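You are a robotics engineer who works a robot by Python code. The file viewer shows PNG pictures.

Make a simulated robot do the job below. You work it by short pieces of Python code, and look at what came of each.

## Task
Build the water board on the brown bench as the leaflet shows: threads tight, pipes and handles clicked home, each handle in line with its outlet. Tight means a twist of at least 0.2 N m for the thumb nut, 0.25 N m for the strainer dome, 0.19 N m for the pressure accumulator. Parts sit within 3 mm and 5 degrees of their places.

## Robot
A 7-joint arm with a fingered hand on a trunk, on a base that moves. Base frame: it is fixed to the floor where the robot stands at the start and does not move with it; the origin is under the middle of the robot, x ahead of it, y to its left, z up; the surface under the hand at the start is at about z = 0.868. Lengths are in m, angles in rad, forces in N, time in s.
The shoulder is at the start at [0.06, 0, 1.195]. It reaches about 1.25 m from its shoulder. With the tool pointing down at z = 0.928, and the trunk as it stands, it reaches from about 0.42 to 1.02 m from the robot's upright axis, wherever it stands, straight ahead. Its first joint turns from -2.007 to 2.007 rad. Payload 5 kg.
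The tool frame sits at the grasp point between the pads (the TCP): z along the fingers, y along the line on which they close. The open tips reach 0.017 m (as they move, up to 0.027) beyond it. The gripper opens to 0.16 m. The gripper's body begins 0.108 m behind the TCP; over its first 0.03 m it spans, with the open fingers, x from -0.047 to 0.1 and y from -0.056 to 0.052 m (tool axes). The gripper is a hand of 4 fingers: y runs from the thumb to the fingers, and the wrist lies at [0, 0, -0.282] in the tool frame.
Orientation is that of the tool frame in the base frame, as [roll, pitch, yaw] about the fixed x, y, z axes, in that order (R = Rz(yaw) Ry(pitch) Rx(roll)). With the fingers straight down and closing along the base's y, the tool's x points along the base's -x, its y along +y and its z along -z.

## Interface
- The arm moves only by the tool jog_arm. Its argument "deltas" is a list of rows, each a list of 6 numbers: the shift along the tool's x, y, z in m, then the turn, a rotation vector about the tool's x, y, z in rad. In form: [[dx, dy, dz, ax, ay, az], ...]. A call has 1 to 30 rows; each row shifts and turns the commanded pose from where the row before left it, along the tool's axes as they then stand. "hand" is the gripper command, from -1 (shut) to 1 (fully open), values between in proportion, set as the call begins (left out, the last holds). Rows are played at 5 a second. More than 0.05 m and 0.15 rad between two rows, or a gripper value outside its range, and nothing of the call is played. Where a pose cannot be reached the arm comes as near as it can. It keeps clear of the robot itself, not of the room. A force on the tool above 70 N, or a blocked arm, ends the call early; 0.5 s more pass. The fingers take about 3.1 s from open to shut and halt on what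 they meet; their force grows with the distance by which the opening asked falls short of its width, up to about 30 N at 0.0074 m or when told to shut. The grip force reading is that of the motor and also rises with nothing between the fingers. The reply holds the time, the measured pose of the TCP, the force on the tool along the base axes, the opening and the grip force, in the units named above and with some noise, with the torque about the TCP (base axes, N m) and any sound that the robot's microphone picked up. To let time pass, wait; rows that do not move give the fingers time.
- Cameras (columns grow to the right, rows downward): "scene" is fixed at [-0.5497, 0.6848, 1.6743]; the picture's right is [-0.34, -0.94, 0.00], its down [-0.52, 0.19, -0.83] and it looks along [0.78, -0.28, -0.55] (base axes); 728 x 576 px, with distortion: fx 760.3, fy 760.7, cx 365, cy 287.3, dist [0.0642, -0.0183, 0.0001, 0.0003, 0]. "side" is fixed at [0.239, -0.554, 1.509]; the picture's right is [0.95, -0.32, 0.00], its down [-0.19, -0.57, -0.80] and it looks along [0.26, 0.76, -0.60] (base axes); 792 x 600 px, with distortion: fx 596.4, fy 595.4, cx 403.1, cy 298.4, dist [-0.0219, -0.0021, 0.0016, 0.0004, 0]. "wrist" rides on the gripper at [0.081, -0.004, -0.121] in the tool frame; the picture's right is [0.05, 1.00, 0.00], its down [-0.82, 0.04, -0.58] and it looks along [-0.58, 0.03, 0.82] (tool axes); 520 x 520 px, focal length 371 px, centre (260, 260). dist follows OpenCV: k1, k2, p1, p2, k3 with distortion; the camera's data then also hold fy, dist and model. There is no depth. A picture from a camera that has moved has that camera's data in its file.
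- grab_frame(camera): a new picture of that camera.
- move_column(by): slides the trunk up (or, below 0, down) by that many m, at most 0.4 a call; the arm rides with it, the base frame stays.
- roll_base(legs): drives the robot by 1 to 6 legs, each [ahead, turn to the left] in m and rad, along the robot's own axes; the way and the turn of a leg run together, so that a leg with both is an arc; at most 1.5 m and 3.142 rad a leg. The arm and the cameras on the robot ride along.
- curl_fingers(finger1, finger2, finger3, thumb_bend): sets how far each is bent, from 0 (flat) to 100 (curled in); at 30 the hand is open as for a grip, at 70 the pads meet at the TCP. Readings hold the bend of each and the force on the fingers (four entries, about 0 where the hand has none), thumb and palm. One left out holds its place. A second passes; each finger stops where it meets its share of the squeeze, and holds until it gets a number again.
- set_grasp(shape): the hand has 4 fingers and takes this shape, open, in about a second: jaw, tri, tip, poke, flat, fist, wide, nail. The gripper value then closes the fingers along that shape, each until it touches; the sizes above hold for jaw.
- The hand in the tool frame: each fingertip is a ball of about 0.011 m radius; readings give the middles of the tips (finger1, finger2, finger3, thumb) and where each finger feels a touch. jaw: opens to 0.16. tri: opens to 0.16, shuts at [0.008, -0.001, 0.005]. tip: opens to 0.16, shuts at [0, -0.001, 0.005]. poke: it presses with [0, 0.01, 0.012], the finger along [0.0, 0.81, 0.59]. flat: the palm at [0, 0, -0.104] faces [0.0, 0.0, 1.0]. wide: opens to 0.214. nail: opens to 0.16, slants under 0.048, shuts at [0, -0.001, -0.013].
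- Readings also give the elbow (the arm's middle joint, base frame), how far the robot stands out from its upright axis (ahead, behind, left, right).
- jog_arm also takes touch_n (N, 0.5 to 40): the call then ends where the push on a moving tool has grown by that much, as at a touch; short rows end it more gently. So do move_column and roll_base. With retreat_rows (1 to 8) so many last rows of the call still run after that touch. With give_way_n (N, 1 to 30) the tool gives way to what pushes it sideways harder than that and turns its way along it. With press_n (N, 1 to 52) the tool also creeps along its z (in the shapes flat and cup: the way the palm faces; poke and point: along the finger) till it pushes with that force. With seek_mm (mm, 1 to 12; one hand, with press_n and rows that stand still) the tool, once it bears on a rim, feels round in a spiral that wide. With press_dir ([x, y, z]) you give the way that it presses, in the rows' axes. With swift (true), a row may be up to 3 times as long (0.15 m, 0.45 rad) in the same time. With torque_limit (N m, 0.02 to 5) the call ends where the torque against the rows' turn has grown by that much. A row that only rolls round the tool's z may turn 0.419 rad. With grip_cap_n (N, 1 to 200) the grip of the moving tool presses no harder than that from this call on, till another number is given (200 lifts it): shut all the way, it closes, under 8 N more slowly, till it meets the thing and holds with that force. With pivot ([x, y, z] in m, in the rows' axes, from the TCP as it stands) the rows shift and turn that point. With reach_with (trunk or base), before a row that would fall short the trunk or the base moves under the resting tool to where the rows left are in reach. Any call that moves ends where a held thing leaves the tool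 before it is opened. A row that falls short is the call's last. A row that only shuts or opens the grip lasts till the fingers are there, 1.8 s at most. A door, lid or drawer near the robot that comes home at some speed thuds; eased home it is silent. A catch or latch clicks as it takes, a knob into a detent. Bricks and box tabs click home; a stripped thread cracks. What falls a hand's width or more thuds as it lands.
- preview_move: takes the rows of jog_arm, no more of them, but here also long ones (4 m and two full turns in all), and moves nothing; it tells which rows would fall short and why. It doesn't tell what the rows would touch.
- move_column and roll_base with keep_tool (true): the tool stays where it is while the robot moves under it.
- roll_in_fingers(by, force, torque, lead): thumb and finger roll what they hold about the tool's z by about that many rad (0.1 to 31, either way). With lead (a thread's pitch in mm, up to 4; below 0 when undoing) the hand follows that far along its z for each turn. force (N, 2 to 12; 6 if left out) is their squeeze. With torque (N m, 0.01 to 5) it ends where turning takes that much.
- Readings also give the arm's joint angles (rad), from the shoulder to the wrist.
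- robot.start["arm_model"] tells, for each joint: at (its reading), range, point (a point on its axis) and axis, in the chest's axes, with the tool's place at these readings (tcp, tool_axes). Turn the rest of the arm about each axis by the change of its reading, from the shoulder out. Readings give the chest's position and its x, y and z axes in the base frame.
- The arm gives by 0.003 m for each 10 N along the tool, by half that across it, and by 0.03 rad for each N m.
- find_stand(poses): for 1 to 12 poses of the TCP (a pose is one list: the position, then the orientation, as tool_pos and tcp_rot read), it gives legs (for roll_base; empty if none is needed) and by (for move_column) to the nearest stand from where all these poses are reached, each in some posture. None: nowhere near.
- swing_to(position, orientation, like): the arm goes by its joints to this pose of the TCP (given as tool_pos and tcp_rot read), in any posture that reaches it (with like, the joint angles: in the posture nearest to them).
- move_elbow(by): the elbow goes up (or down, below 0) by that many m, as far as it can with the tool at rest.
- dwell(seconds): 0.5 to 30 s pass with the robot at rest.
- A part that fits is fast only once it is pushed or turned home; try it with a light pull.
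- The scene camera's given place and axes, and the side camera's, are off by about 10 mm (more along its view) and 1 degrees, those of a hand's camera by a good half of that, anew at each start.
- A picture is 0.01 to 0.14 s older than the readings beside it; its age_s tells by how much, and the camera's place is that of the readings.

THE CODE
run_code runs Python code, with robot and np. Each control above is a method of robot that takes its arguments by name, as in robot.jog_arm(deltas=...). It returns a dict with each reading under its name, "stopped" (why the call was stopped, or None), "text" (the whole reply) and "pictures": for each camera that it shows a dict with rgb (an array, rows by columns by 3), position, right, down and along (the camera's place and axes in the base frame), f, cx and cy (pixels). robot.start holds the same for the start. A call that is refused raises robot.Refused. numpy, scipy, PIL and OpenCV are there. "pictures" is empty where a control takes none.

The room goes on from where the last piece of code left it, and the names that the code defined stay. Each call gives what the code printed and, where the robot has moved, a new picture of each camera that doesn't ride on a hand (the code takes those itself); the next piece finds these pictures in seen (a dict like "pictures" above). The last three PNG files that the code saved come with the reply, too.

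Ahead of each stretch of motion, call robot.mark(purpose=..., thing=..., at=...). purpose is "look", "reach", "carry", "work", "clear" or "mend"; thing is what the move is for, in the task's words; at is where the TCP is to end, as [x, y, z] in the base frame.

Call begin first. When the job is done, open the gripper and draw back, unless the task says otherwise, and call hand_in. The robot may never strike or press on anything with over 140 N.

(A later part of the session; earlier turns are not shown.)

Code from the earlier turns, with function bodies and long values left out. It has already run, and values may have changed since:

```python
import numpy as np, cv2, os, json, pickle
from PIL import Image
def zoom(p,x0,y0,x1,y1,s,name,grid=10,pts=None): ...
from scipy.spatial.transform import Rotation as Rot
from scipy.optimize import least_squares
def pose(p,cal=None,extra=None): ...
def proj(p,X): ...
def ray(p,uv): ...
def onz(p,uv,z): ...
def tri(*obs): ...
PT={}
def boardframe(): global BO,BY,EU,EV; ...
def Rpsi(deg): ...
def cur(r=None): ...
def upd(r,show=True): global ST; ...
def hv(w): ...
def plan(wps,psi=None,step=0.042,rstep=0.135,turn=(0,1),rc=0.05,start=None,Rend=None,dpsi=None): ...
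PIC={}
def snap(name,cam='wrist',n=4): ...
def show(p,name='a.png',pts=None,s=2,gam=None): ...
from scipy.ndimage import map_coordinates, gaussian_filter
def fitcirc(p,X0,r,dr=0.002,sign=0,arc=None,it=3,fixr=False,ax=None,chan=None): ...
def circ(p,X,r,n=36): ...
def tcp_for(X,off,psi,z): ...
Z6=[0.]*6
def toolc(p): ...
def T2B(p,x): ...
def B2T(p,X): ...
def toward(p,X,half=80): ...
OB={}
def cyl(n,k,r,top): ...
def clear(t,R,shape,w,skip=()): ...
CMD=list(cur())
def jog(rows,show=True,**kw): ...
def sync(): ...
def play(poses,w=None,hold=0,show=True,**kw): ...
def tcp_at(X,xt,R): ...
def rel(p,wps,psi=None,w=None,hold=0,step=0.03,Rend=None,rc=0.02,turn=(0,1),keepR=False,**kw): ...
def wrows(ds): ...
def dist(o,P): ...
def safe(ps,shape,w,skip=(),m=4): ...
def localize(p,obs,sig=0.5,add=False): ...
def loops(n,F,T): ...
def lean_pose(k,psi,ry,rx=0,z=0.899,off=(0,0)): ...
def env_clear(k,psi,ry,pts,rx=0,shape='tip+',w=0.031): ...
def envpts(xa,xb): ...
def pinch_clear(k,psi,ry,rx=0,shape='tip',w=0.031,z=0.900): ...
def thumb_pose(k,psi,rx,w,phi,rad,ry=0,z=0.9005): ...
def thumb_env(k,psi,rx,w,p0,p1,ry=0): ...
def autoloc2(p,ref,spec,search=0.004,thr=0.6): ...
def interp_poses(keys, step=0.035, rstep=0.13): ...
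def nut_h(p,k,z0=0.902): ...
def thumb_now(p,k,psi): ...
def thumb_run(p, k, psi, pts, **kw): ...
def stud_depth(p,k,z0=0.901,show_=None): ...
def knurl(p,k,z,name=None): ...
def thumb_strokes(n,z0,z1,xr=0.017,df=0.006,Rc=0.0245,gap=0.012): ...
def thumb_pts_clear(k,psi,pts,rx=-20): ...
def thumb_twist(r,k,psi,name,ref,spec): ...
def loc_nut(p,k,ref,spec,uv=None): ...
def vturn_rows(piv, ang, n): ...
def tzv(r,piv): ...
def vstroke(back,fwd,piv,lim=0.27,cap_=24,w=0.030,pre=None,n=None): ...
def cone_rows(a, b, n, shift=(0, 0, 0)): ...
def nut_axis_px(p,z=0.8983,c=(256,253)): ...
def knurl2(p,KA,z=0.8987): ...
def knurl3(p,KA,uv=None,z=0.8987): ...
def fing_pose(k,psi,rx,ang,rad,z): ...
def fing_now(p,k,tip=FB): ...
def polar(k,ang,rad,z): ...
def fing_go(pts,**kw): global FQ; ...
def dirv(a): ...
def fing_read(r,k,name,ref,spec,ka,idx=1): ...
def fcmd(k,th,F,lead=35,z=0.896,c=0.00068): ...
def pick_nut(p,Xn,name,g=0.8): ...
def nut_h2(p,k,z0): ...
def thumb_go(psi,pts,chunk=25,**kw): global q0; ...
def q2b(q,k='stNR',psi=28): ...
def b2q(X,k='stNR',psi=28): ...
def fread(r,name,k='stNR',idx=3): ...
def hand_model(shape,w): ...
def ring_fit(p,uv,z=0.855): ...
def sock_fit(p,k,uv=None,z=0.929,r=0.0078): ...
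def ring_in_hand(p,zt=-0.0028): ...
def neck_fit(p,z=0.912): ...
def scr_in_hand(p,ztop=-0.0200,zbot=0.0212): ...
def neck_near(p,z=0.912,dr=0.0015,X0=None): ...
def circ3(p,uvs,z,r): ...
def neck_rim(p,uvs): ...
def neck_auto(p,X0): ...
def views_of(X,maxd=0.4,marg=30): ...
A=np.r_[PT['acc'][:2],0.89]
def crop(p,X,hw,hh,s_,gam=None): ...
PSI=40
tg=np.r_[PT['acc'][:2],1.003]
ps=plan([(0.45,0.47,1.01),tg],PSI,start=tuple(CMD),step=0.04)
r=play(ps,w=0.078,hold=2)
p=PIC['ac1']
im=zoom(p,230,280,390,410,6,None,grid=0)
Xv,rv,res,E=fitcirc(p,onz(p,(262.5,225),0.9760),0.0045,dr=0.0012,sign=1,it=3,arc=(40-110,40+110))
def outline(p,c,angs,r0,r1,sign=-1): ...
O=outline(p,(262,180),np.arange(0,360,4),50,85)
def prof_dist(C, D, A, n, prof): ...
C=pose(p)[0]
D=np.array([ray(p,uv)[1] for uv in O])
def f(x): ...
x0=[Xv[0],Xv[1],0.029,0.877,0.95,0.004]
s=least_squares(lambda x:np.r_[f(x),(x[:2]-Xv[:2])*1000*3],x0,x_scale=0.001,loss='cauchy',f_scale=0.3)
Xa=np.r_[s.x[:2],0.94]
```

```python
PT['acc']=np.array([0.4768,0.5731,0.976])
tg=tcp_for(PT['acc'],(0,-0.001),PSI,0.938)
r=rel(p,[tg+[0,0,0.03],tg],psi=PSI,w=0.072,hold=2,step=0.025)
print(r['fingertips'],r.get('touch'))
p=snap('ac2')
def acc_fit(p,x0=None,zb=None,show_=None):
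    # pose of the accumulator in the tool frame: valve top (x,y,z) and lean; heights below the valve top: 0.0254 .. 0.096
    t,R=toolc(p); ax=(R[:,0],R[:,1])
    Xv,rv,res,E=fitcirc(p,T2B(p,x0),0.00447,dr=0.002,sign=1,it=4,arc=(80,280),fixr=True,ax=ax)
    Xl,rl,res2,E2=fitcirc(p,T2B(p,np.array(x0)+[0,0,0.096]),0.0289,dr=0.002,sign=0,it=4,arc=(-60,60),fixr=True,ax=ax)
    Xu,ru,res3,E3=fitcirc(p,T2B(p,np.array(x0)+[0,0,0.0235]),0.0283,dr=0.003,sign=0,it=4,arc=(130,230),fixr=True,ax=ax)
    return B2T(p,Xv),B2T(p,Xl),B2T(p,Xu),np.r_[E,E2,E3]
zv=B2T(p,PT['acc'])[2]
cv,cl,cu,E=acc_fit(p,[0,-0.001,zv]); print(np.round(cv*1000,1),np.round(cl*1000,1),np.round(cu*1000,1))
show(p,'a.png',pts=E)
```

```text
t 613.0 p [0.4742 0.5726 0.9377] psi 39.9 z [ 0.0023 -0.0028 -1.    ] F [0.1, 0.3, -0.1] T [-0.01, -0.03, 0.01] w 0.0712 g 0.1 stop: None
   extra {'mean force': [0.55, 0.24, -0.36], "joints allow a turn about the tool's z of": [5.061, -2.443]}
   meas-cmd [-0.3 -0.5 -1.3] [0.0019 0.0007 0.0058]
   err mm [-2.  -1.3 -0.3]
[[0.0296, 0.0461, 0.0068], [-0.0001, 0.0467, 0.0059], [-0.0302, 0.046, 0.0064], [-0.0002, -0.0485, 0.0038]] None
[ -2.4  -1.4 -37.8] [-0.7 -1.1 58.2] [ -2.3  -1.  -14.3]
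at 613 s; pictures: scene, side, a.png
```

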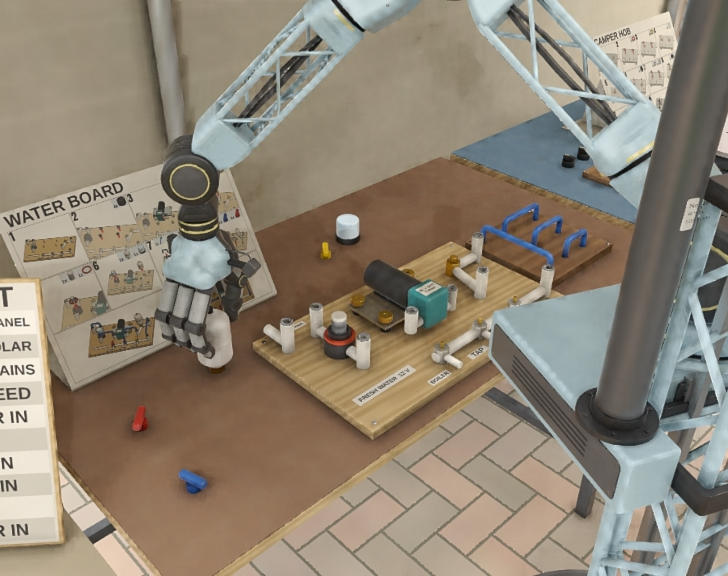

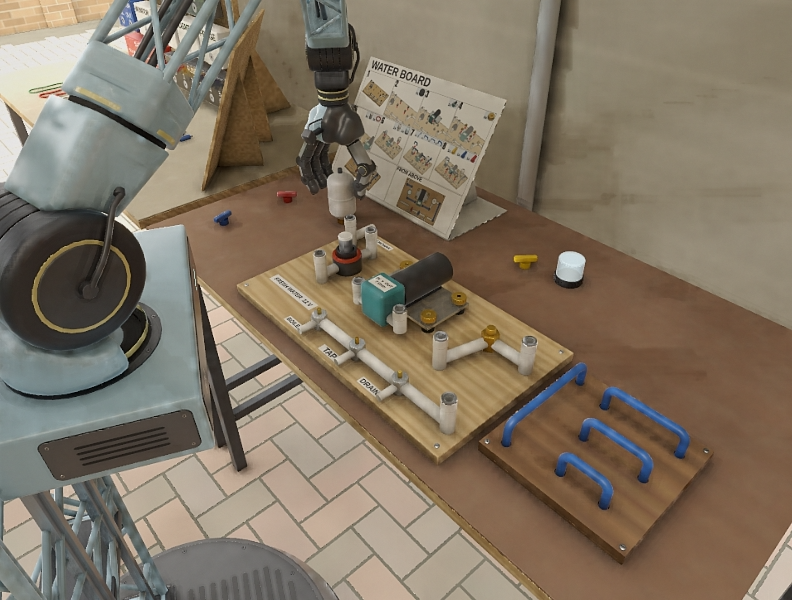

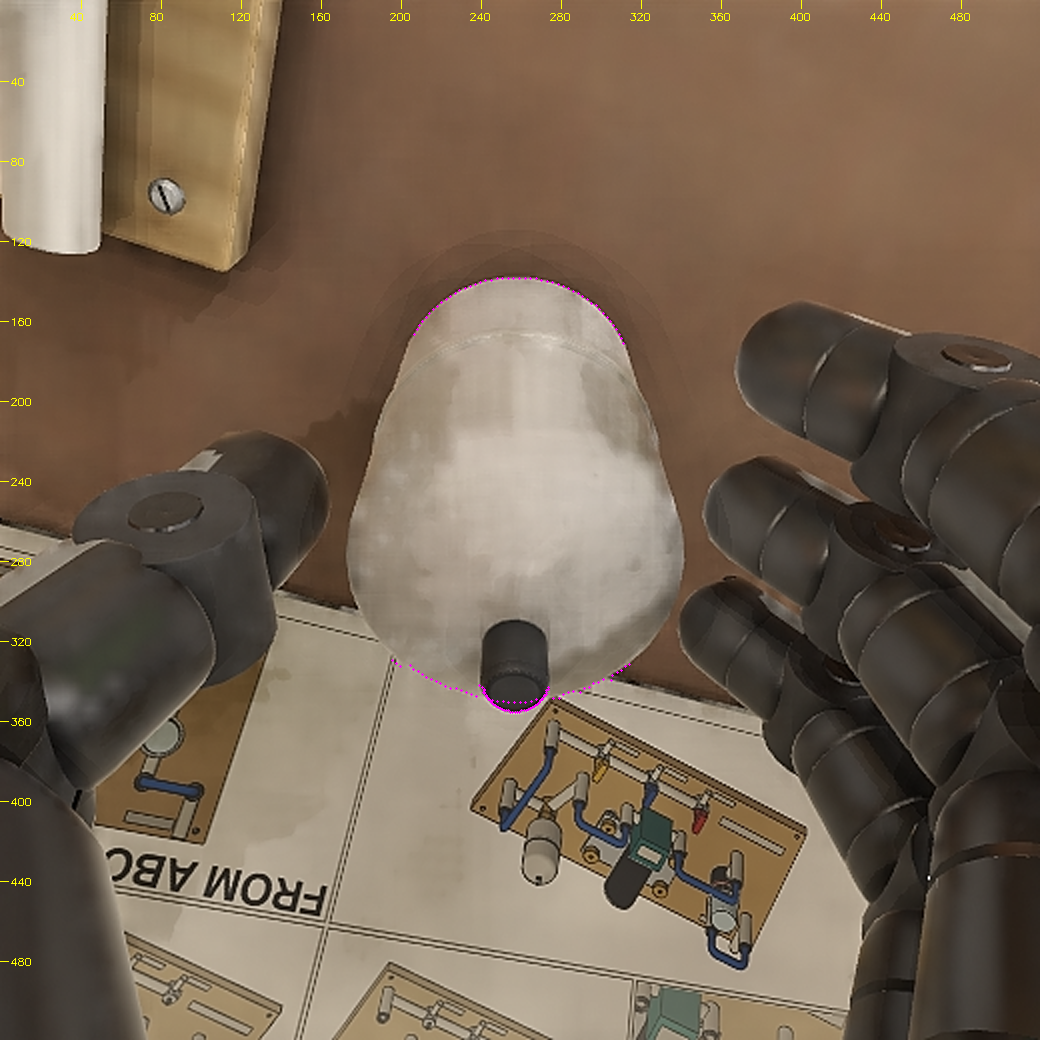

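```python
PROF=[(0.096,0.0289),(0.0254,0.0289),(0.0194,0.0249)]
def outline2(p,P0,N,half=6):
    img=gaussian_filter(p['rgb'].astype(np.float32),(0.7,0.7,0)); out=[];w=[]
    for a,n in zip(P0,N):
        rr=np.arange(-half,half,0.25); x=a[0]+rr*n[0]; y=a[1]+rr*n[1]
        V=np.stack([map_coordinates(img[...,c],[y,x],order=1) for c in range(3)],-1); g=np.linalg.norm(np.gradient(gaussian_filter(V,(2,0)),axis=0),axis=1); j=g.argmax(); out.append((x[j],y[j])); w.append(g[j])
    return np.array(out),np.array(w)
def sil(p,A,n,prof,k=90):
    from scipy.spatial import ConvexHull
    e1=np.cross(n,[1,0,0.3]); e1/=np.linalg.norm(e1); e2=np.cross(n,e1); th=np.linspace(0,2*np.pi,120,endpoint=False)
    P=np.vstack([proj(p,A+h*n+r*(np.cos(th)[:,None]*e1+np.sin(th)[:,None]*e2)) for h,r in prof]); H=P[ConvexHull(P).vertices]; H=np.vstack([H,H[:1]])
    s=np.r_[0,np.cumsum(np.linalg.norm(np.diff(H,axis=0),axis=1))]; t=np.linspace(0,s[-1],k,endpoint=False)
    Q=np.c_[np.interp(t,s,H[:,0]),np.interp(t,s,H[:,1])]; T=np.roll(Q,-1,0)-np.roll(Q,1,0); N=np.c_[T[:,1],-T[:,0]]; N/=np.linalg.norm(N,axis=1)[:,None]
    return Q,N
def acc_pose(p,x0,lean=True,mask=None,half=6,prof=PROF,valve=True):
    t,R=toolc(p); x=np.r_[x0,0,0] if len(x0)==3 else np.array(x0,float); C=pose(p)[0]
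    geo=lambda x:(T2B(p,x[:3]),R@np.array([x[3],x[4],1])/np.linalg.norm([x[3],x[4],1]))
    for it in range(3):
        Q,N=sil(p,*geo(x),prof); O,w=outline2(p,Q,N,half if it==0 else 3); ok=w>1.5
        if mask is not None: ok&=mask(Q)
        O=O[ok]; D=np.array([ray(p,uv)[1] for uv in O])
        if valve:
            vp=[(0.011,0.0045),(0.0,0.0045)]; Qv,Nv=sil(p,*geo(x),vp,30); Ov,wv=outline2(p,Qv,Nv,half if it==0 else 3); okv=(Nv[:,1]>-0.2)&(wv>2); Ov=Ov[okv]; Dv=np.array([ray(p,uv)[1] for uv in Ov])
        def f(x):
            e=[prof_dist(C,D,*geo(x),prof)*1000,x[3:]*(3 if lean else 1000)]
            if valve: e.append(prof_dist(C,Dv,*geo(x),vp)*1000)
            return np.concatenate(e)
        s=least_squares(f,x,x_scale=[0.001]*3+[0.01]*2,loss='cauchy',f_scale=0.25); x=s.x
    return x,float(np.median(np.abs(s.fun))),(np.r_[O,Ov] if valve else O)
for lean in (False,True):
    x,res,O=acc_pose(p,[-0.001,-0.001,-0.039],lean=lean); print(np.round(x*1000,1),res)
zoom(p,160,125,355,365,4,'a.png',pts=O)
```

```text
[ -0.5  -1.3 -38.9   0.    0.1] 0.23749224527351911
[ -1.1  -1.5 -38.8   6.5   3.1] 0.20841576999912
at 613 s; pictures: a.png
```

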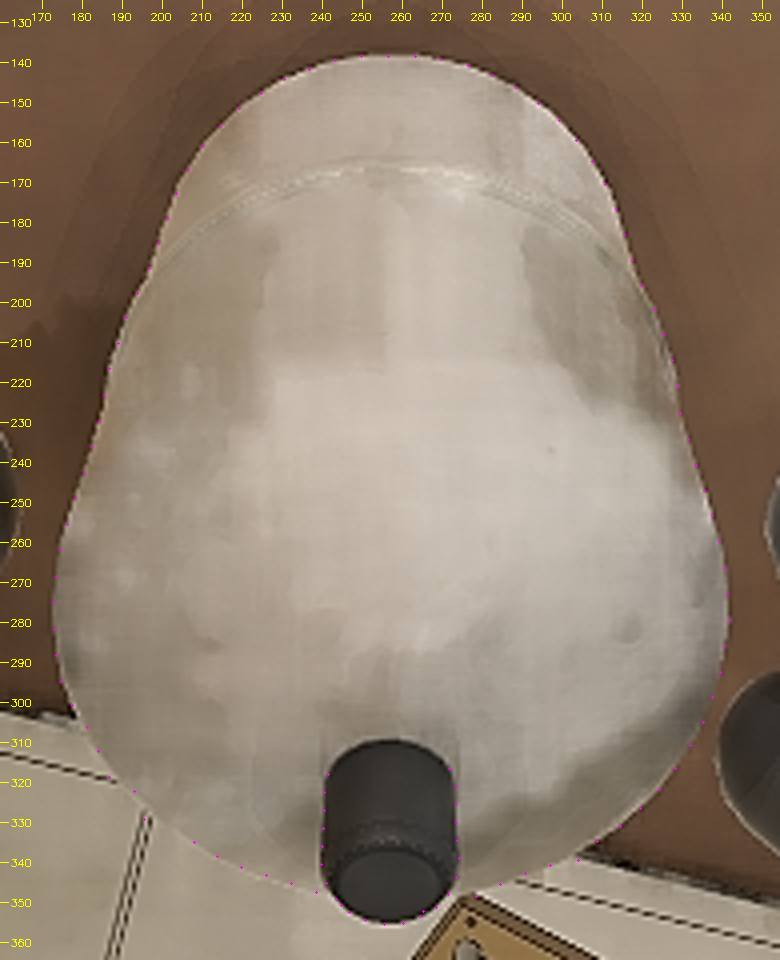

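```python
r=jog([Z6]*3,hand=-1,grip_cap_n=7.5)
print(r['fingertips'],r.get('touch'),r['finger forces'])
p=snap('ac3')
mk=lambda Q:(Q[:,1]<205)|(Q[:,1]>290)
x,res,O=acc_pose(p,[-0.001,-0.001,-0.039],mask=mk); print(np.round(x*1000,1),res)
show(p,'a.png',pts=O)
```

```text
t 614.9 p [0.4743 0.5726 0.9379] psi 40.0 z [ 0.0023 -0.0028 -1.    ] F [-0.4, -0.6, -0.8] T [0.02, -0.01, 0.0] w 0.0439 g 0.0 stop: None
   extra {'mean force': [0.33, -0.34, -0.14], 'touch': [None, None, [-0.0232, 0.0174, 0.0069], [0.0013, -0.029, 0.0047]], "joints allow a turn about the tool's z of": [5.061, -2.443]}
   meas-cmd [-0.1 -0.4 -0.8] [0.0014 0.0005 0.0024]
[[0.0305, 0.0226, 0.0064], [-0.0001, 0.0375, 0.0055], [-0.0297, 0.023, 0.0072], [0.0002, -0.0395, 0.0045]] [None, None, [-0.0232, 0.0174, 0.0069], [0.0013, -0.029, 0.0047]] [0.1, 0.1, 0.8, 0.0, 1.2, 0.0]
[ -1.8  -0.9 -38.1  15.   -0.8] 0.15954646548693674
at 615 s; pictures: scene, side, a.png
```

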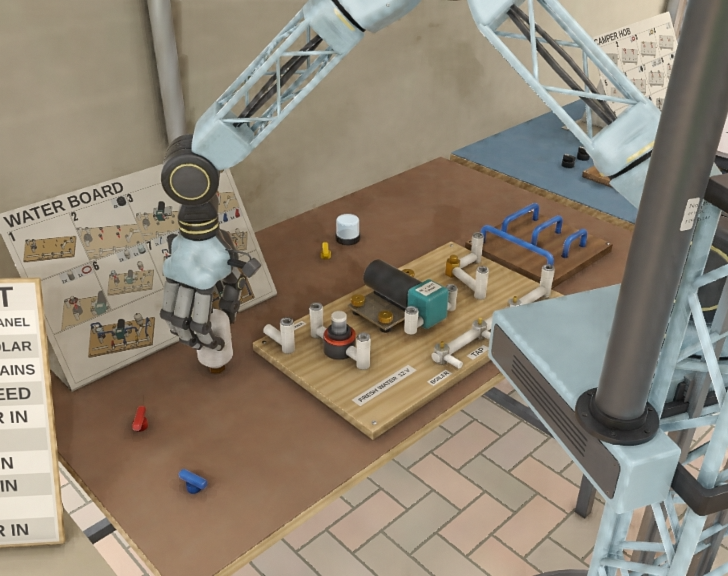

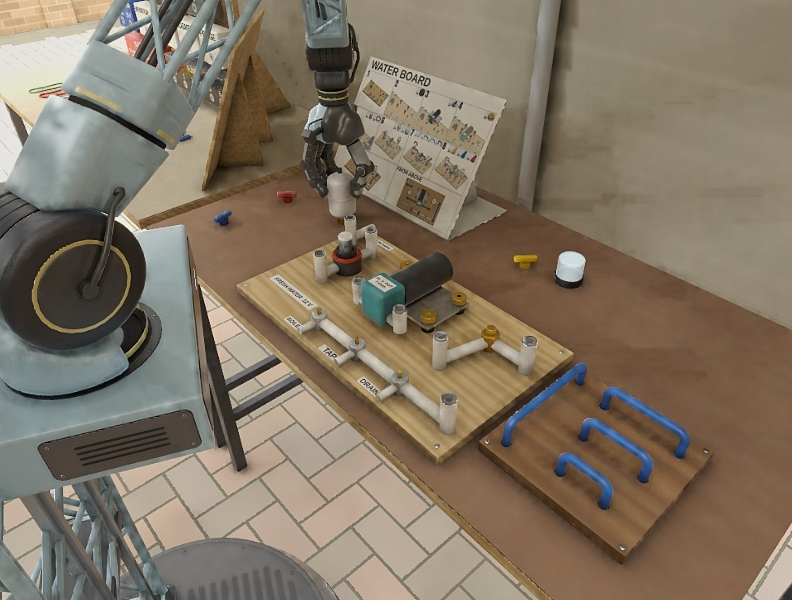

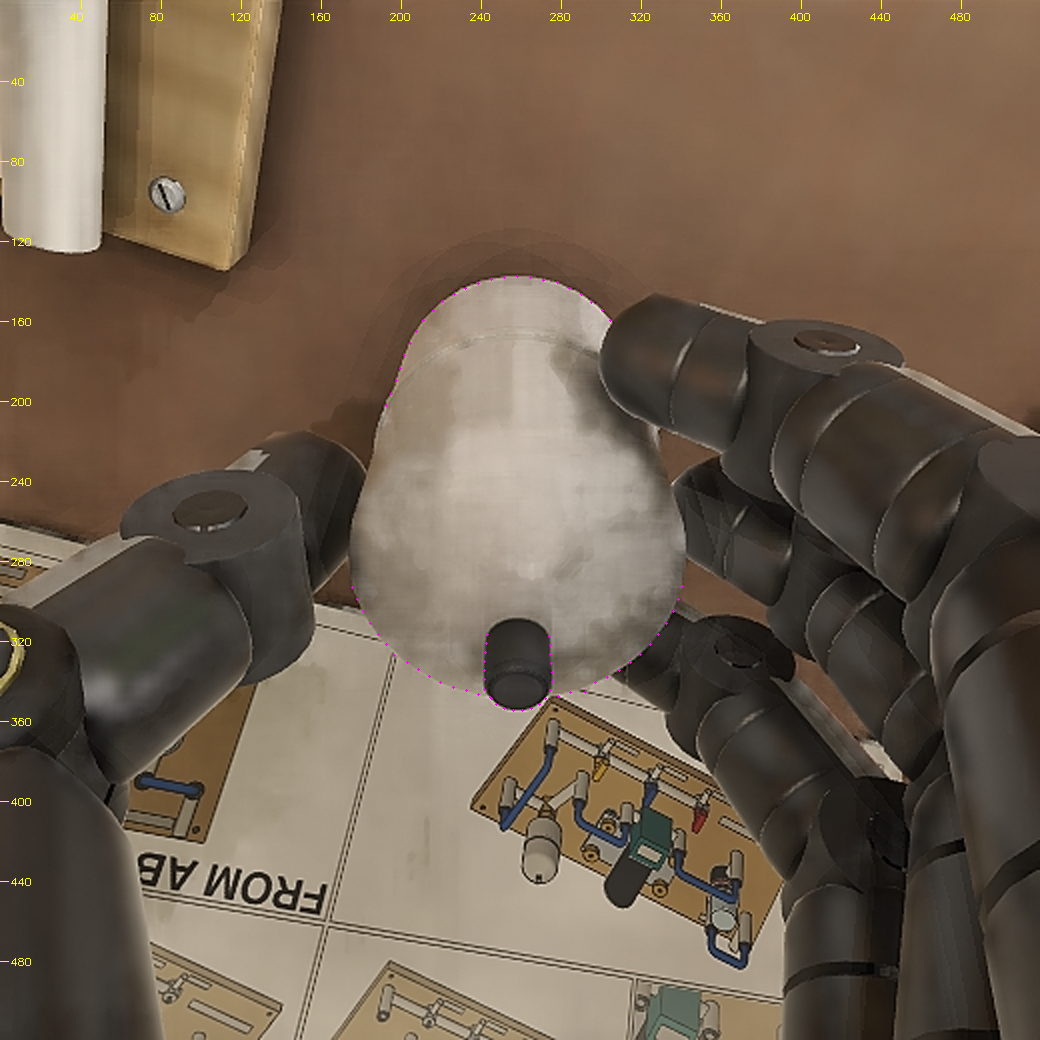

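```python
r=jog([Z6]*4,hand=-1,grip_cap_n=14)
print(r['fingertips'],r.get('touch'),r['finger forces'])
p=snap('ac4')
mk=lambda Q:((Q[:,1]<205)&(Q[:,0]<295))|((Q[:,1]>290)&(Q[:,0]<305))|((Q[:,0]>320)&(Q[:,1]>275)&(Q[:,1]<295))
x,res,O=acc_pose(p,[-0.001,-0.001,-0.039],mask=mk); print(np.round(x*1000,1),res)
x2,res,O=acc_pose(PIC['ac2'],[-0.001,-0.001,-0.039],mask=mk); print('before',np.round(x2*1000,1),res)
show(p,'a.png',pts=O)
```

```text
t 616.0 p [0.474  0.5728 0.9377] psi 40.0 z [ 0.001  -0.0012 -1.    ] F [-0.4, -0.3, -0.8] T [0.06, 0.01, 0.0] w 0.0403 g 14.0 stop: None
   extra {'mean force': [-0.08, 0.13, 0.09], 'touch': [[0.0225, 0.0145, 0.0058], [-0.0012, 0.0272, 0.0059], [-0.0233, 0.0161, 0.0071], [0.0012, -0.0286, 0.0039]], "joints allow a turn about the tool's z of": [5.061, -2.443]}
   meas-cmd [-0.4 -0.1 -0.8] [-0.001   0.0004  0.0018]
[[0.03, 0.0195, 0.0057], [0.0001, 0.0367, 0.0056], [-0.0304, 0.0222, 0.0072], [0.0001, -0.038, 0.0044]] [[0.0225, 0.0145, 0.0058], [-0.0012, 0.0272, 0.0059], [-0.0233, 0.0161, 0.0071], [0.0012, -0.0286, 0.0039]] [4.1, 3.6, 5.3, 0.1, 12.4, 0.0]
[ -1.7  -0.1 -38.7  14.7 -11. ] 0.20842424367352758
before [ -2.3  -1.5 -38.   18.    3.7] 0.14646456368146935
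at 616 s; pictures: scene, side, a.png
```

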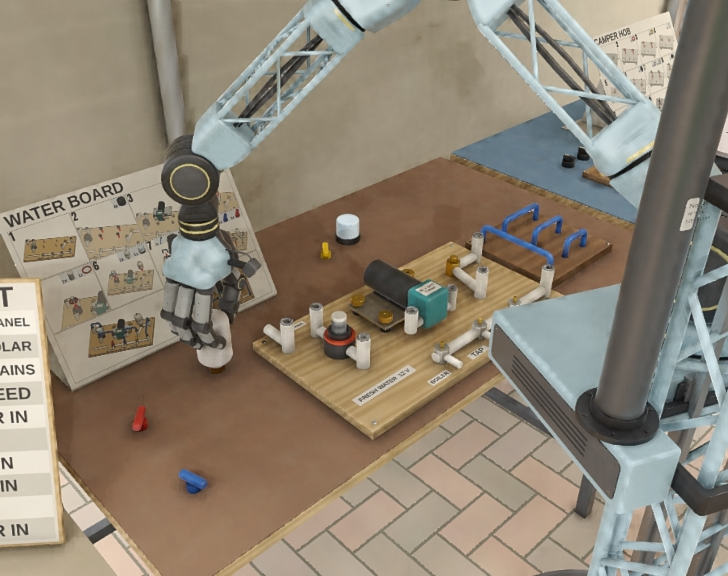

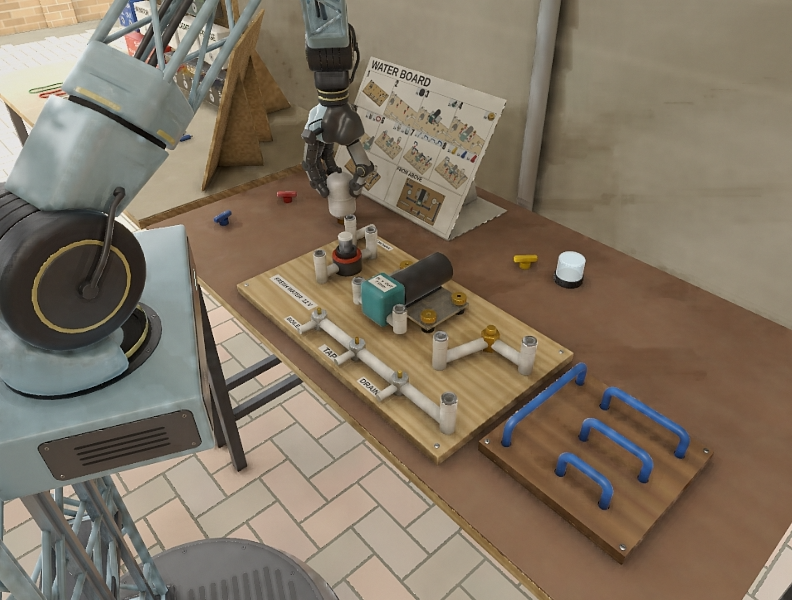

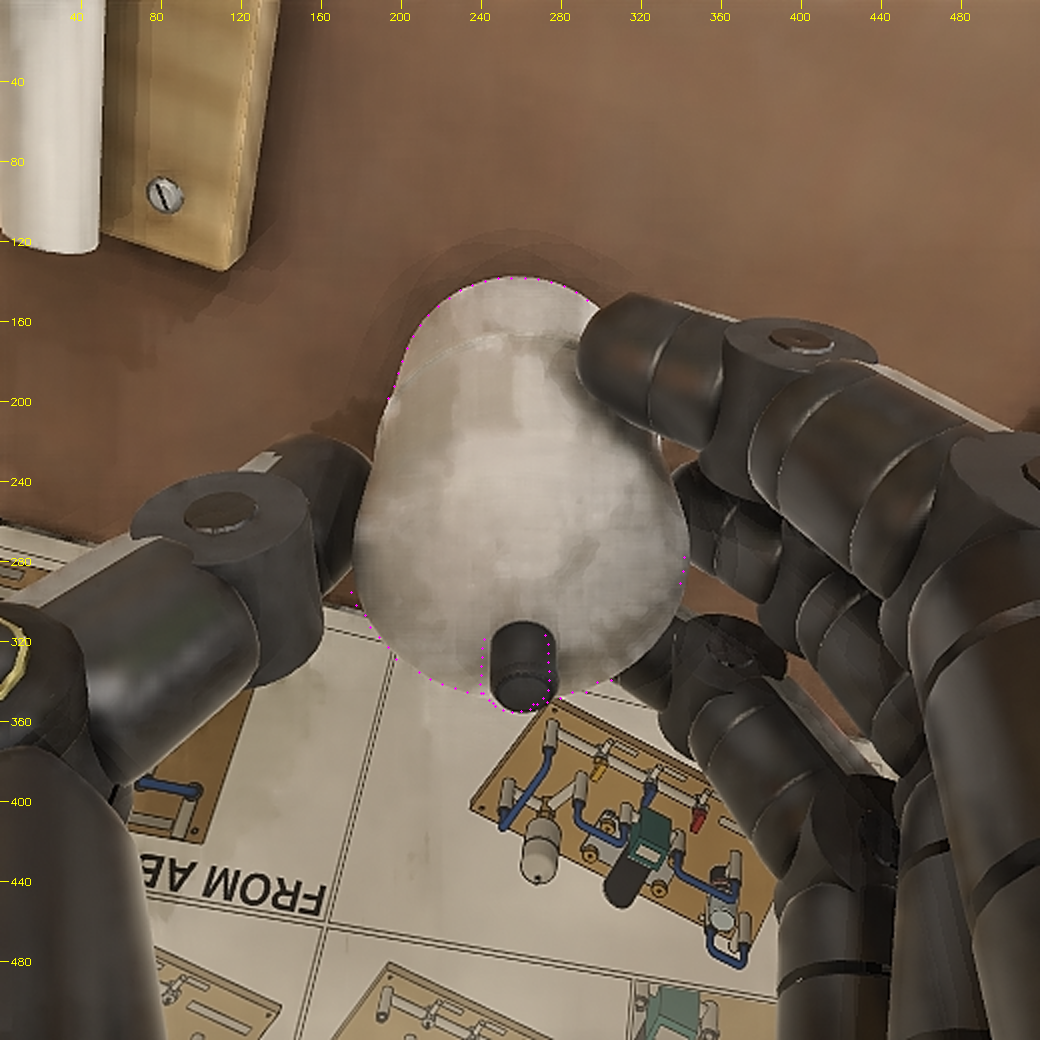

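```python
OB.pop('acc',None); OB.pop('accv',None)
PSI=120
lean=np.array([0.0,-0.013]); cbot=np.array([-0.0004,-0.0013,0.0873])
# tool turned so that the accumulator's axis is upright
Rg=Rpsi(PSI)@Rot.from_rotvec([lean[1],-lean[0],0]).as_matrix(); print(Rg@np.r_[lean,1])
tg=tcp_at(np.r_[PT['tee'][:2],0.918],cbot,Rg)
robot.mark(purpose='carry',thing='pressure accumulator',at=[float(tg[0]),float(tg[1]),0.988])
sync(); t0=CMD[0].copy()
ps=plan([t0+[0,0,0.06],t0+[0.012,-0.05,0.118],(0.575,0.14,1.056),tg+[0,0.005,0.03],tg],PSI,start=tuple(CMD),step=0.04,rc=0.05,turn=(0.08,0.92),Rend=[lean[1],-lean[0],0])
safe(ps,'jaw',0.058)
def body_clear(ps,pts,skip=()):
    out=[]
    for t,R in ps:
        P=t+np.array([q[:3] for q in pts])@R.T; Pb=np.c_[(P-BO)@EU,(P-BO)@EV,P[:,2]]*1000; rad=np.array([q[3] for q in pts])*1000
        out.append(min((round(float((dist(o,Pb)-rad).min()),1),n) for n,o in OB.items() if n not in skip))
    return out
print(body_clear(ps,[(0,0,0.075,0.014),(0,0,0.045,0.032),(0,0,0.01,0.03)]))
r=play(ps,hold=3)
print(r['fingertips'],r['finger forces'],r.get('mean force'))
p=snap('ac5'); show(p,'a.png')
d=snap('d','side',4); u=proj(d,PT['tee']); zoom(d,u[0]-45,u[1]-75,u[0]+45,u[1]+30,8,'b.png')
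```

```text
[-0.     -0.     -1.0001]
clearance (67.4, 'sAccIn')
[(57.4, 'board'), (73.8, 'board'), (71.3, 'sTank'), (61.3, 'sTank'), (48.0, 'sTank'), (46.4, 'sTank'), (40.9, 'sStrIn'), (44.9, 'sStrIn'), (65.6, 'sStrIn'), (44.8, 'motorend'), (26.0, 'motor'), (25.2, 'motor'), (43.2, 'motor'), (67.4, 'stFR'), (52.9, 'teen'), (25.6, 'teen'), (7.3, 'teen')]
t 620.1 p [0.5921 0.0721 1.0063] psi 119.9 z [-0.0139 -0.0091 -0.9999] F [0.3, 0.7, -2.6] T [-0.04, 0.01, -0.02] w 0.0402 g 13.8 stop: None
   extra {'mean force': [-0.02, -0.47, -2.55], 'touch': [[0.0229, 0.0135, 0.0063], [-0.0011, 0.0285, 0.0063], [-0.0246, 0.0154, 0.0067], [0.0013, -0.0284, 0.0036]], "joints allow a turn about the tool's z of": [6.283, -0.524]}
   meas-cmd [ 0.8 -1.   1. ] [-0.0036  0.001   0.0018]
   err mm [ 0.8 -1.   1. ] rows 17
[[0.03, 0.0195, 0.0057], [0.0001, 0.0367, 0.0056], [-0.0304, 0.0222, 0.0072], [0.0001, -0.038, 0.0044]] [4.0, 3.6, 5.7, 0.0, 12.1, 0.0] [-0.02, -0.47, -2.55]
at 620 s; pictures: scene, side, a.png, b.png
```

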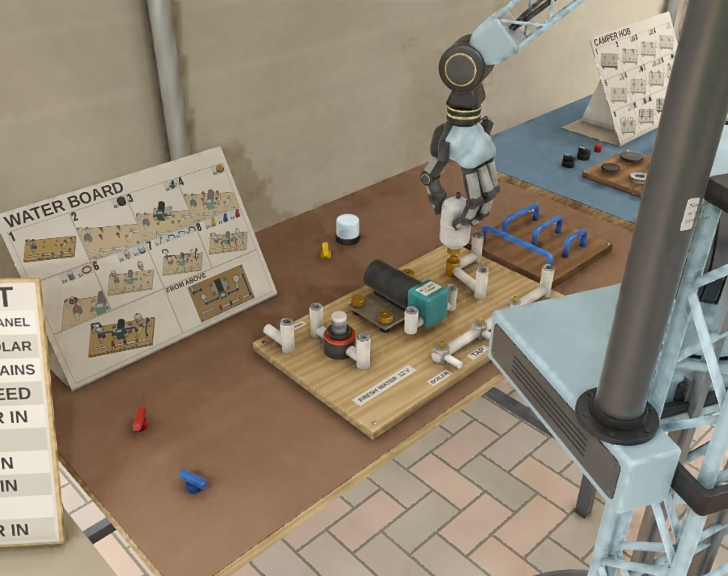

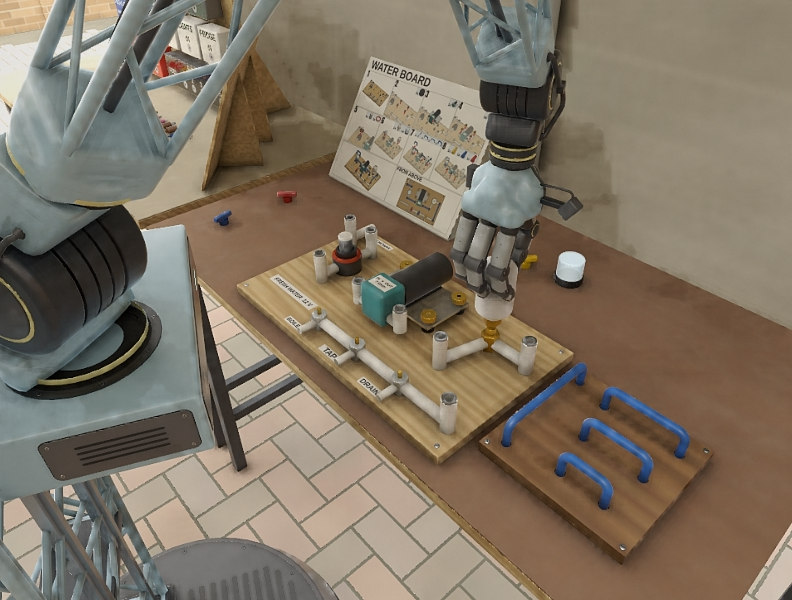

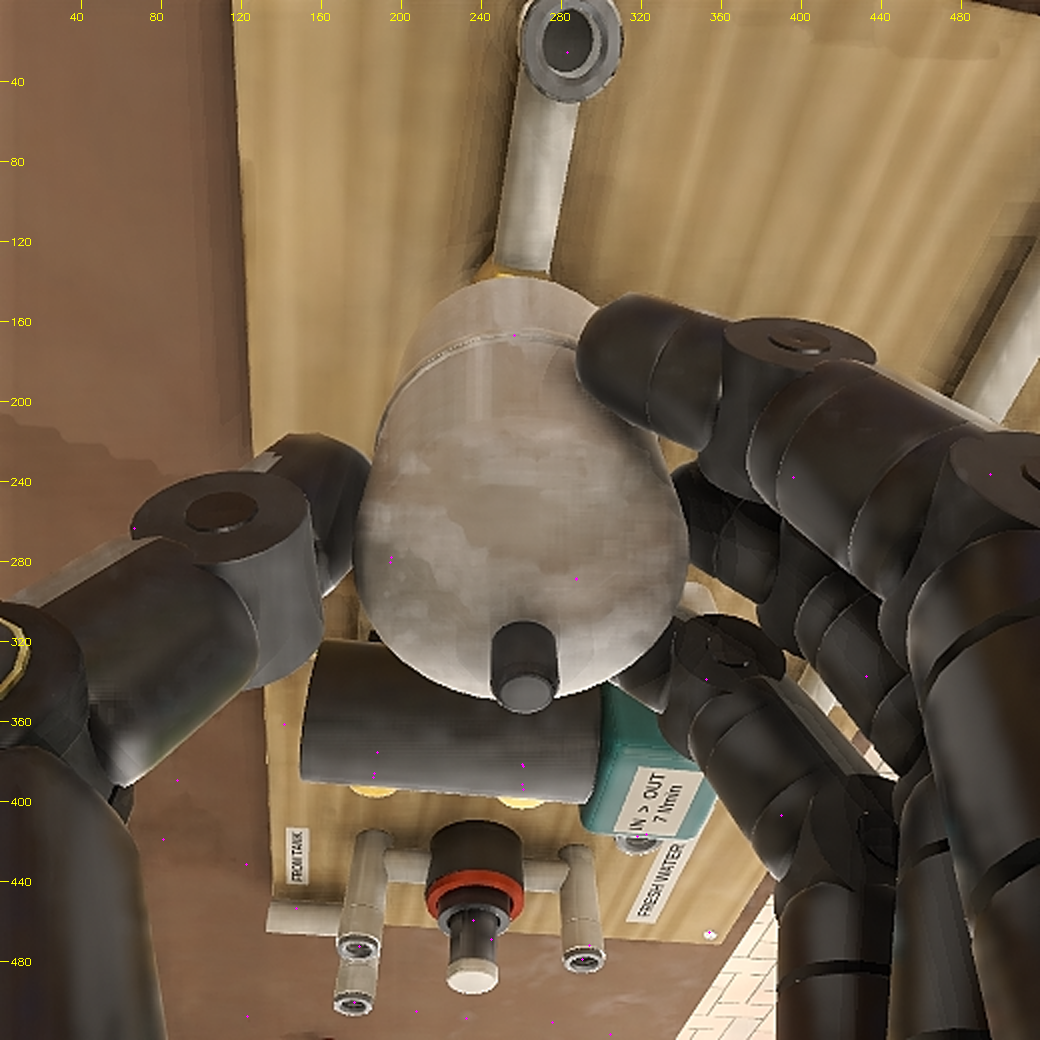

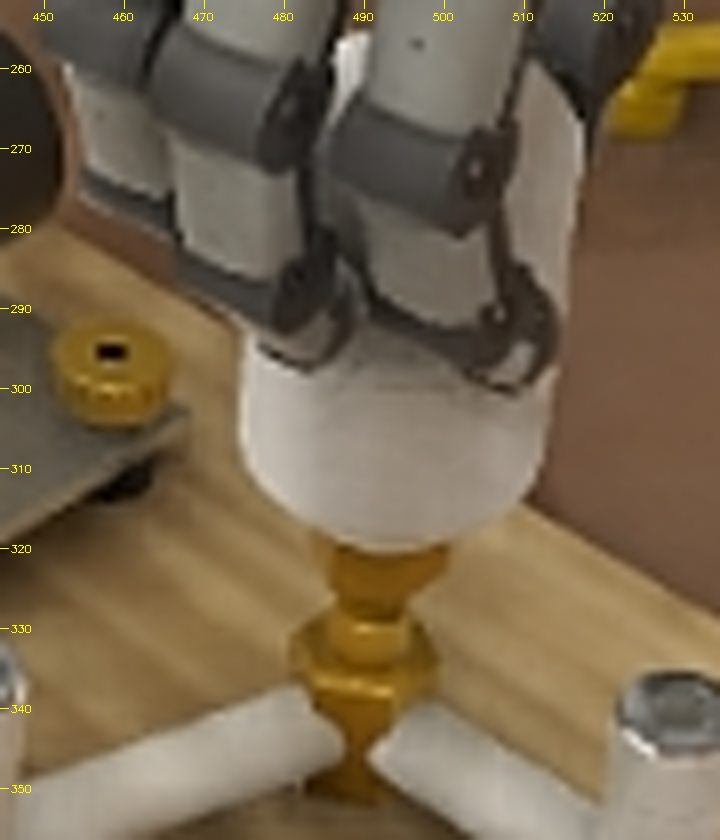

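```python
p=PIC['ac5']
ob={}; EE=[]
for k,uv,rr in (('sAccOut',(285.5,21),0.0078),('sStrIn',(179,473),0.0105),('sStrOut',(292,480),0.0105),('sTank',(177,501.5),0.0105)):
    X,r_,res,E=fitcirc(p,onz(p,uv,0.929),rr,dr=0.0012,sign=0,it=3,fixr=True); ob[k]=tuple(proj(p,X)); EE.append(E); print(k,np.round((X-PT[k])*1000,1),res)
ob['bNL']=(354.8,466.8)
localize(p,ob)
print('tee in tool',np.round(B2T(p,PT['tee'])*1000,1))
# the tee against sAccOut / sAccIn in earlier pictures
for k in ('n4d','n4p','n4v','n4y','s2a'):
    q=PIC[k]
    if 'extra' not in q: print(k,'no extra')
    a=toward(q,PT['tee'],0)[0]
    X,r_,res,E=fitcirc(q,PT['tee'],0.0068,dr=0.0012,sign=0,it=3); s_=''
    for n in ('sAccOut','sAccIn'):
        uv=proj(q,PT[n])
        if 25<uv[0]<495 and 25<uv[1]<495:
            Y,r2,res2,E=fitcirc(q,PT[n],0.0105,dr=0.0012,sign=0,it=3); s_+=' %s %s r %.1f res %.2f'%(n,np.round((Y-PT[n])*1000,1),r2*1000,res2*1000)
    print(k,np.round((X-PT['tee'])*1000,1),round(r_*1000,2),s_)
mk=lambda Q:((Q[:,1]<205)&(Q[:,0]<295))|((Q[:,1]>290)&(Q[:,0]<305))
x,res,O=acc_pose(p,[-0.0015,0.0008,-0.0385,0.015,-0.02],mask=mk,half=3); print(np.round(x*1000,1),res)
x4,res,O4=acc_pose(PIC['ac4'],[-0.0015,0.0008,-0.0385,0.015,-0.02],mask=mk,half=3); print(np.round(x4*1000,1),res)
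zoom(p,160,0,355,365,3,'a.png',pts=np.r_[O,np.vstack(EE),circ(p,np.r_[PT['tee'][:2],0.868],0.0148,24)])
```

```text
sAccOut [-0.2 -1.9 -0. ] 0.00010150302839222495
sStrIn [ 0.2  0.3 -0.1] 0.00029568345904112253
sStrOut [-3.6  1.4 -0. ] 0.00024774692085737047
sTank [-2.1  1.6 -0. ] 0.0002767483047957948
extra [-0.8  0.7  1.8  1.  -1.1 -1.1] res [-0.1  0.2  0.9  0.7 -0.9 -0.4 -0.6 -0.1  0.6 -0.4]
tee in tool [-0.  -0.8 98.9]
n4d [0.1 0.2 0. ] 7.12  sAccOut [ 0.4 -1.4  0. ] r 10.7 res 0.19
n4p no extra
n4p [-0.2 -0.8  0. ] 6.83  sAccIn [-0.  -0.5  0. ] r 10.3 res 0.22
n4v no extra
n4v [-0.  -0.1  0. ] 7.26  sAccIn [-0.6 -1.   0. ] r 10.4 res 0.14
n4y no extra
n4y [1.1 0.  0. ] 6.76  sAccIn [ 0.2 -0.1  0. ] r 9.5 res 0.21
s2a no extra
s2a [0.4 0.5 0. ] 6.67  sAccOut [-0.7  0.   0. ] r 10.7 res 0.24
[ -2.1  -0.2 -38.4  19.4 -11.3] 0.1666730703752178
[ -1.1  -0.1 -39.1  10.1 -10. ] 0.18809355431663802
at 620 s; pictures: a.png
```

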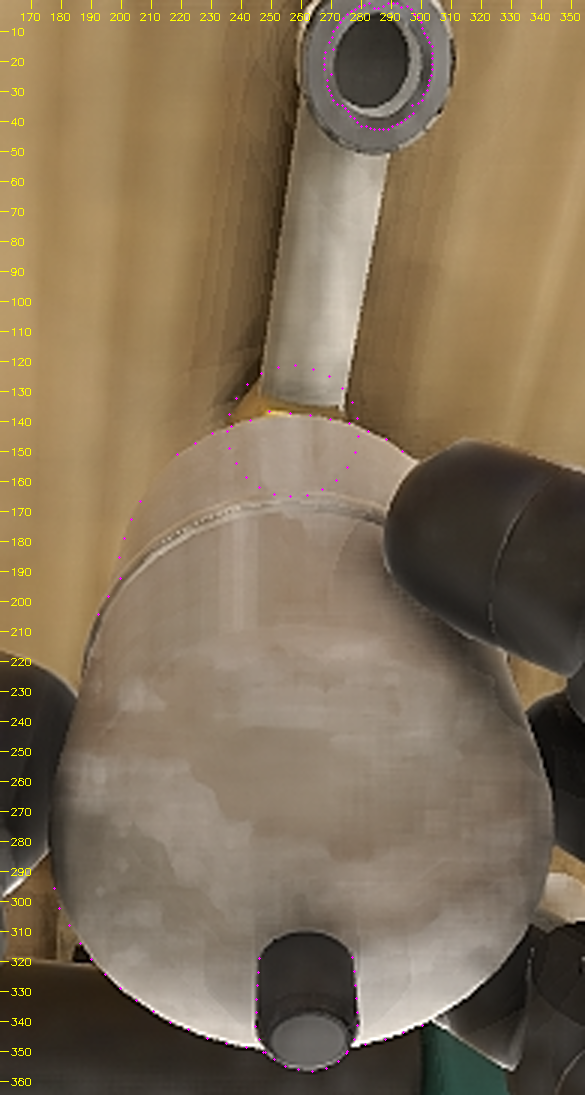

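```python
sync(); z0=CMD[0][2]
r=jog(wrows([(0,0,-0.004)]*2+[(0,0,-0.003)]*5),touch_n=3)
print('down',round(z0-cur()[0][2],4),r['fingertips'],r['finger forces'])
p=snap('ac6'); zoom(p,160,0,355,365,3,'a.png')
d=snap('d','side',4); u=proj(d,PT['tee']); zoom(d,u[0]-45,u[1]-60,u[0]+45,u[1]+30,8,'b.png')
```

```text
t 621.7 p [0.5927 0.0727 0.9913] psi 120.0 z [-0.0149 -0.0074 -0.9999] F [-1.2, -0.8, -2.2] T [0.02, -0.05, 0.03] w 0.0401 g 13.9 stop: stopped in row 6: the force on the tool changed by as much as was asked; the commanded pose now lies on the row's line, as far along as the tool got
   extra {'touch': [[0.0233, 0.0138, 0.0063], [-0.0011, 0.0285, 0.0057], [-0.0241, 0.0161, 0.0065], [0.0017, -0.0283, 0.0045]], "joints allow a turn about the tool's z of": [6.283, -0.524], 'stopped in row 6': "the force on the tool changed by as much as was asked; the commanded pose now lies on the row's line, as far along as the tool got"}
   meas-cmd [0.6 0.6 8. ] [-0.    -0.002 -0.001]
down 0.015 [[0.03, 0.0195, 0.0057], [0.0001, 0.0367, 0.0056], [-0.0304, 0.0222, 0.0072], [0.0001, -0.038, 0.0044]] [4.8, 4.2, 6.7, 0.0, 12.9, 0.0]
at 622 s; pictures: scene, side, a.png, b.png
```

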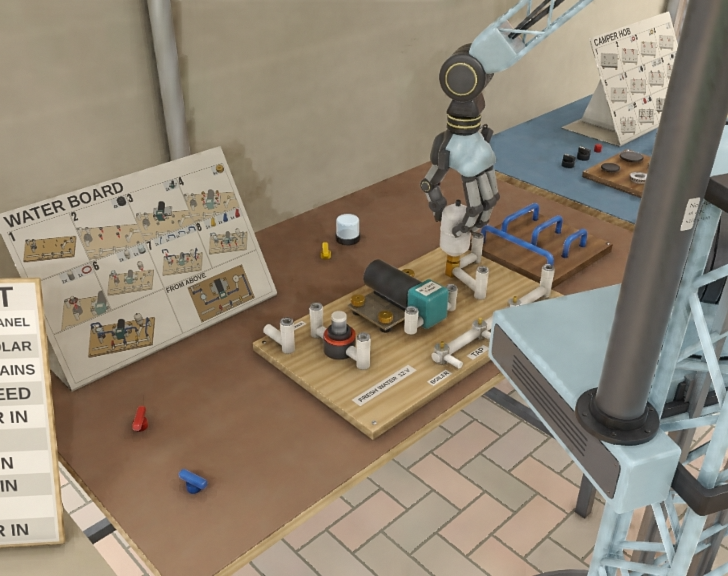

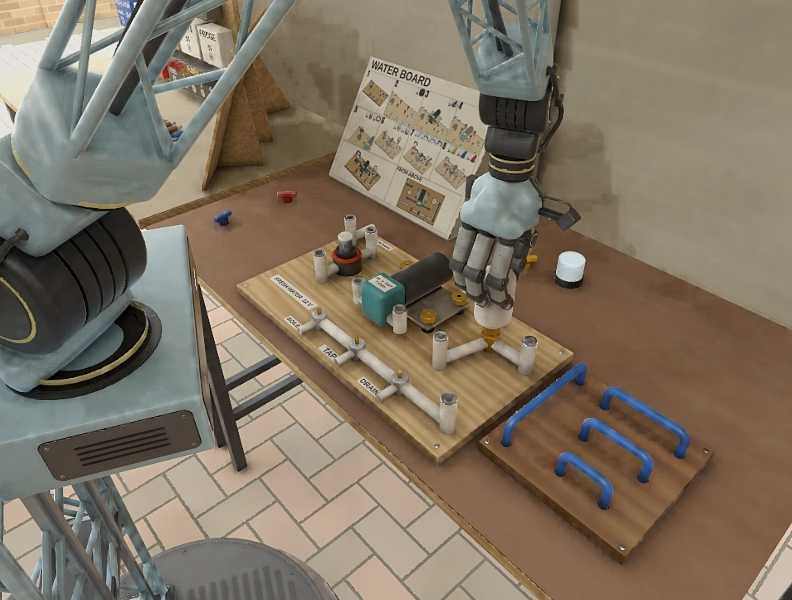

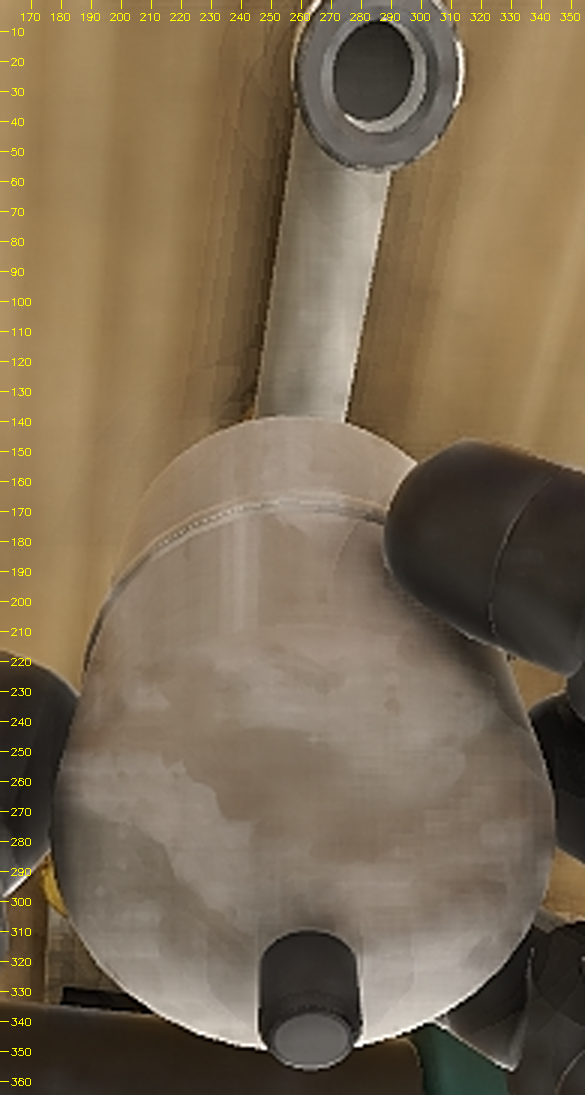

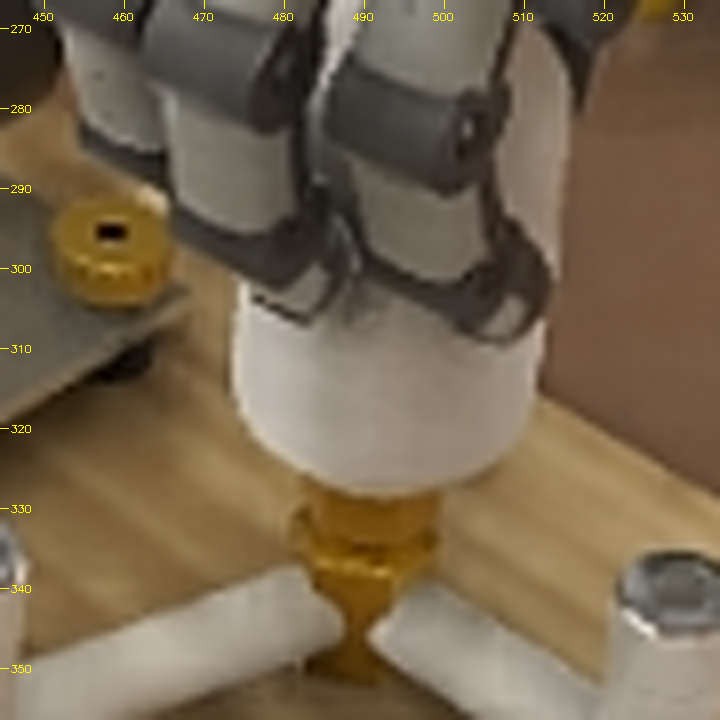

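```python
robot.mark(purpose='work',thing='pressure accumulator',at=[float(x) for x in cur()[0]])
piv=np.array([-0.0004,-0.0002,0.0])
sync(); z1=cur()[0][2]
r=jog(vturn_rows(piv,0.147*24,24),press_n=3,torque_limit=0.2)
print('dz',round(cur()[0][2]-z1,4),'twist',round(tzv(r,piv),3),r['finger forces'],r['fingertips'])
print(r['text'][-600:])
p=snap('ac7'); show(p,'a.png')
```

```text
t 627.0 p [0.5924 0.0745 0.9908] psi -82.0 z [ 0.0168 -0.0007 -0.9999] F [-4.2, 2.3, 0.7] T [-0.03, 0.12, 0.05] w 0.0401 g 13.7 stop: None
   extra {'touch': [[0.0226, 0.014, 0.0055], [-0.0017, 0.0275, 0.0052], [-0.0241, 0.0155, 0.0069], [0.0008, -0.0281, 0.0036]], "joints allow a turn about the tool's z of": [4.014, -4.014]}
   meas-cmd [-0.4  0.9 -0.5] [-0.     -0.0019 -0.0038]
dz -0.0005 twist 0.052 [6.0, 3.7, 6.2, 0.0, 15.3, 0.0] [[0.0303, 0.0184, 0.0061], [-0.0005, 0.0357, 0.0046], [-0.0298, 0.0212, 0.0063], [0.0001, -0.038, 0.0044]]
61], [-0.0005, 0.0357, 0.0046], [-0.0298, 0.0212, 0.0063], [0.0001, -0.038, 0.0044]]
touch: [[0.0226, 0.014, 0.0055], [-0.0017, 0.0275, 0.0052], [-0.0241, 0.0155, 0.0069], [0.0008, -0.0281, 0.0036]]
joint angles: [-0.047, 0.424, 0.11, 2.138, -0.091, 0.567, 0.082]
elbow: [0.3042, 0.0161, 1.635]
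joints allow a turn about the tool's z of: [4.014, -4.014]
trunk travel left (down, up): [-0.551, 0.439]
robot x, y, heading: [0.0013, 0.0024, -0.004]
stands out: [0.674, 0.31, 0.35, 0.35]
chest position: [-0.0006, -0.0, 1.196]
chest axes: [[1.0, -0.0001, 0.0001], [0.0001, 1.0, 0.0], [-0.0001, 0.0, 1.0]]
at 627 s; pictures: scene, side, a.png
```

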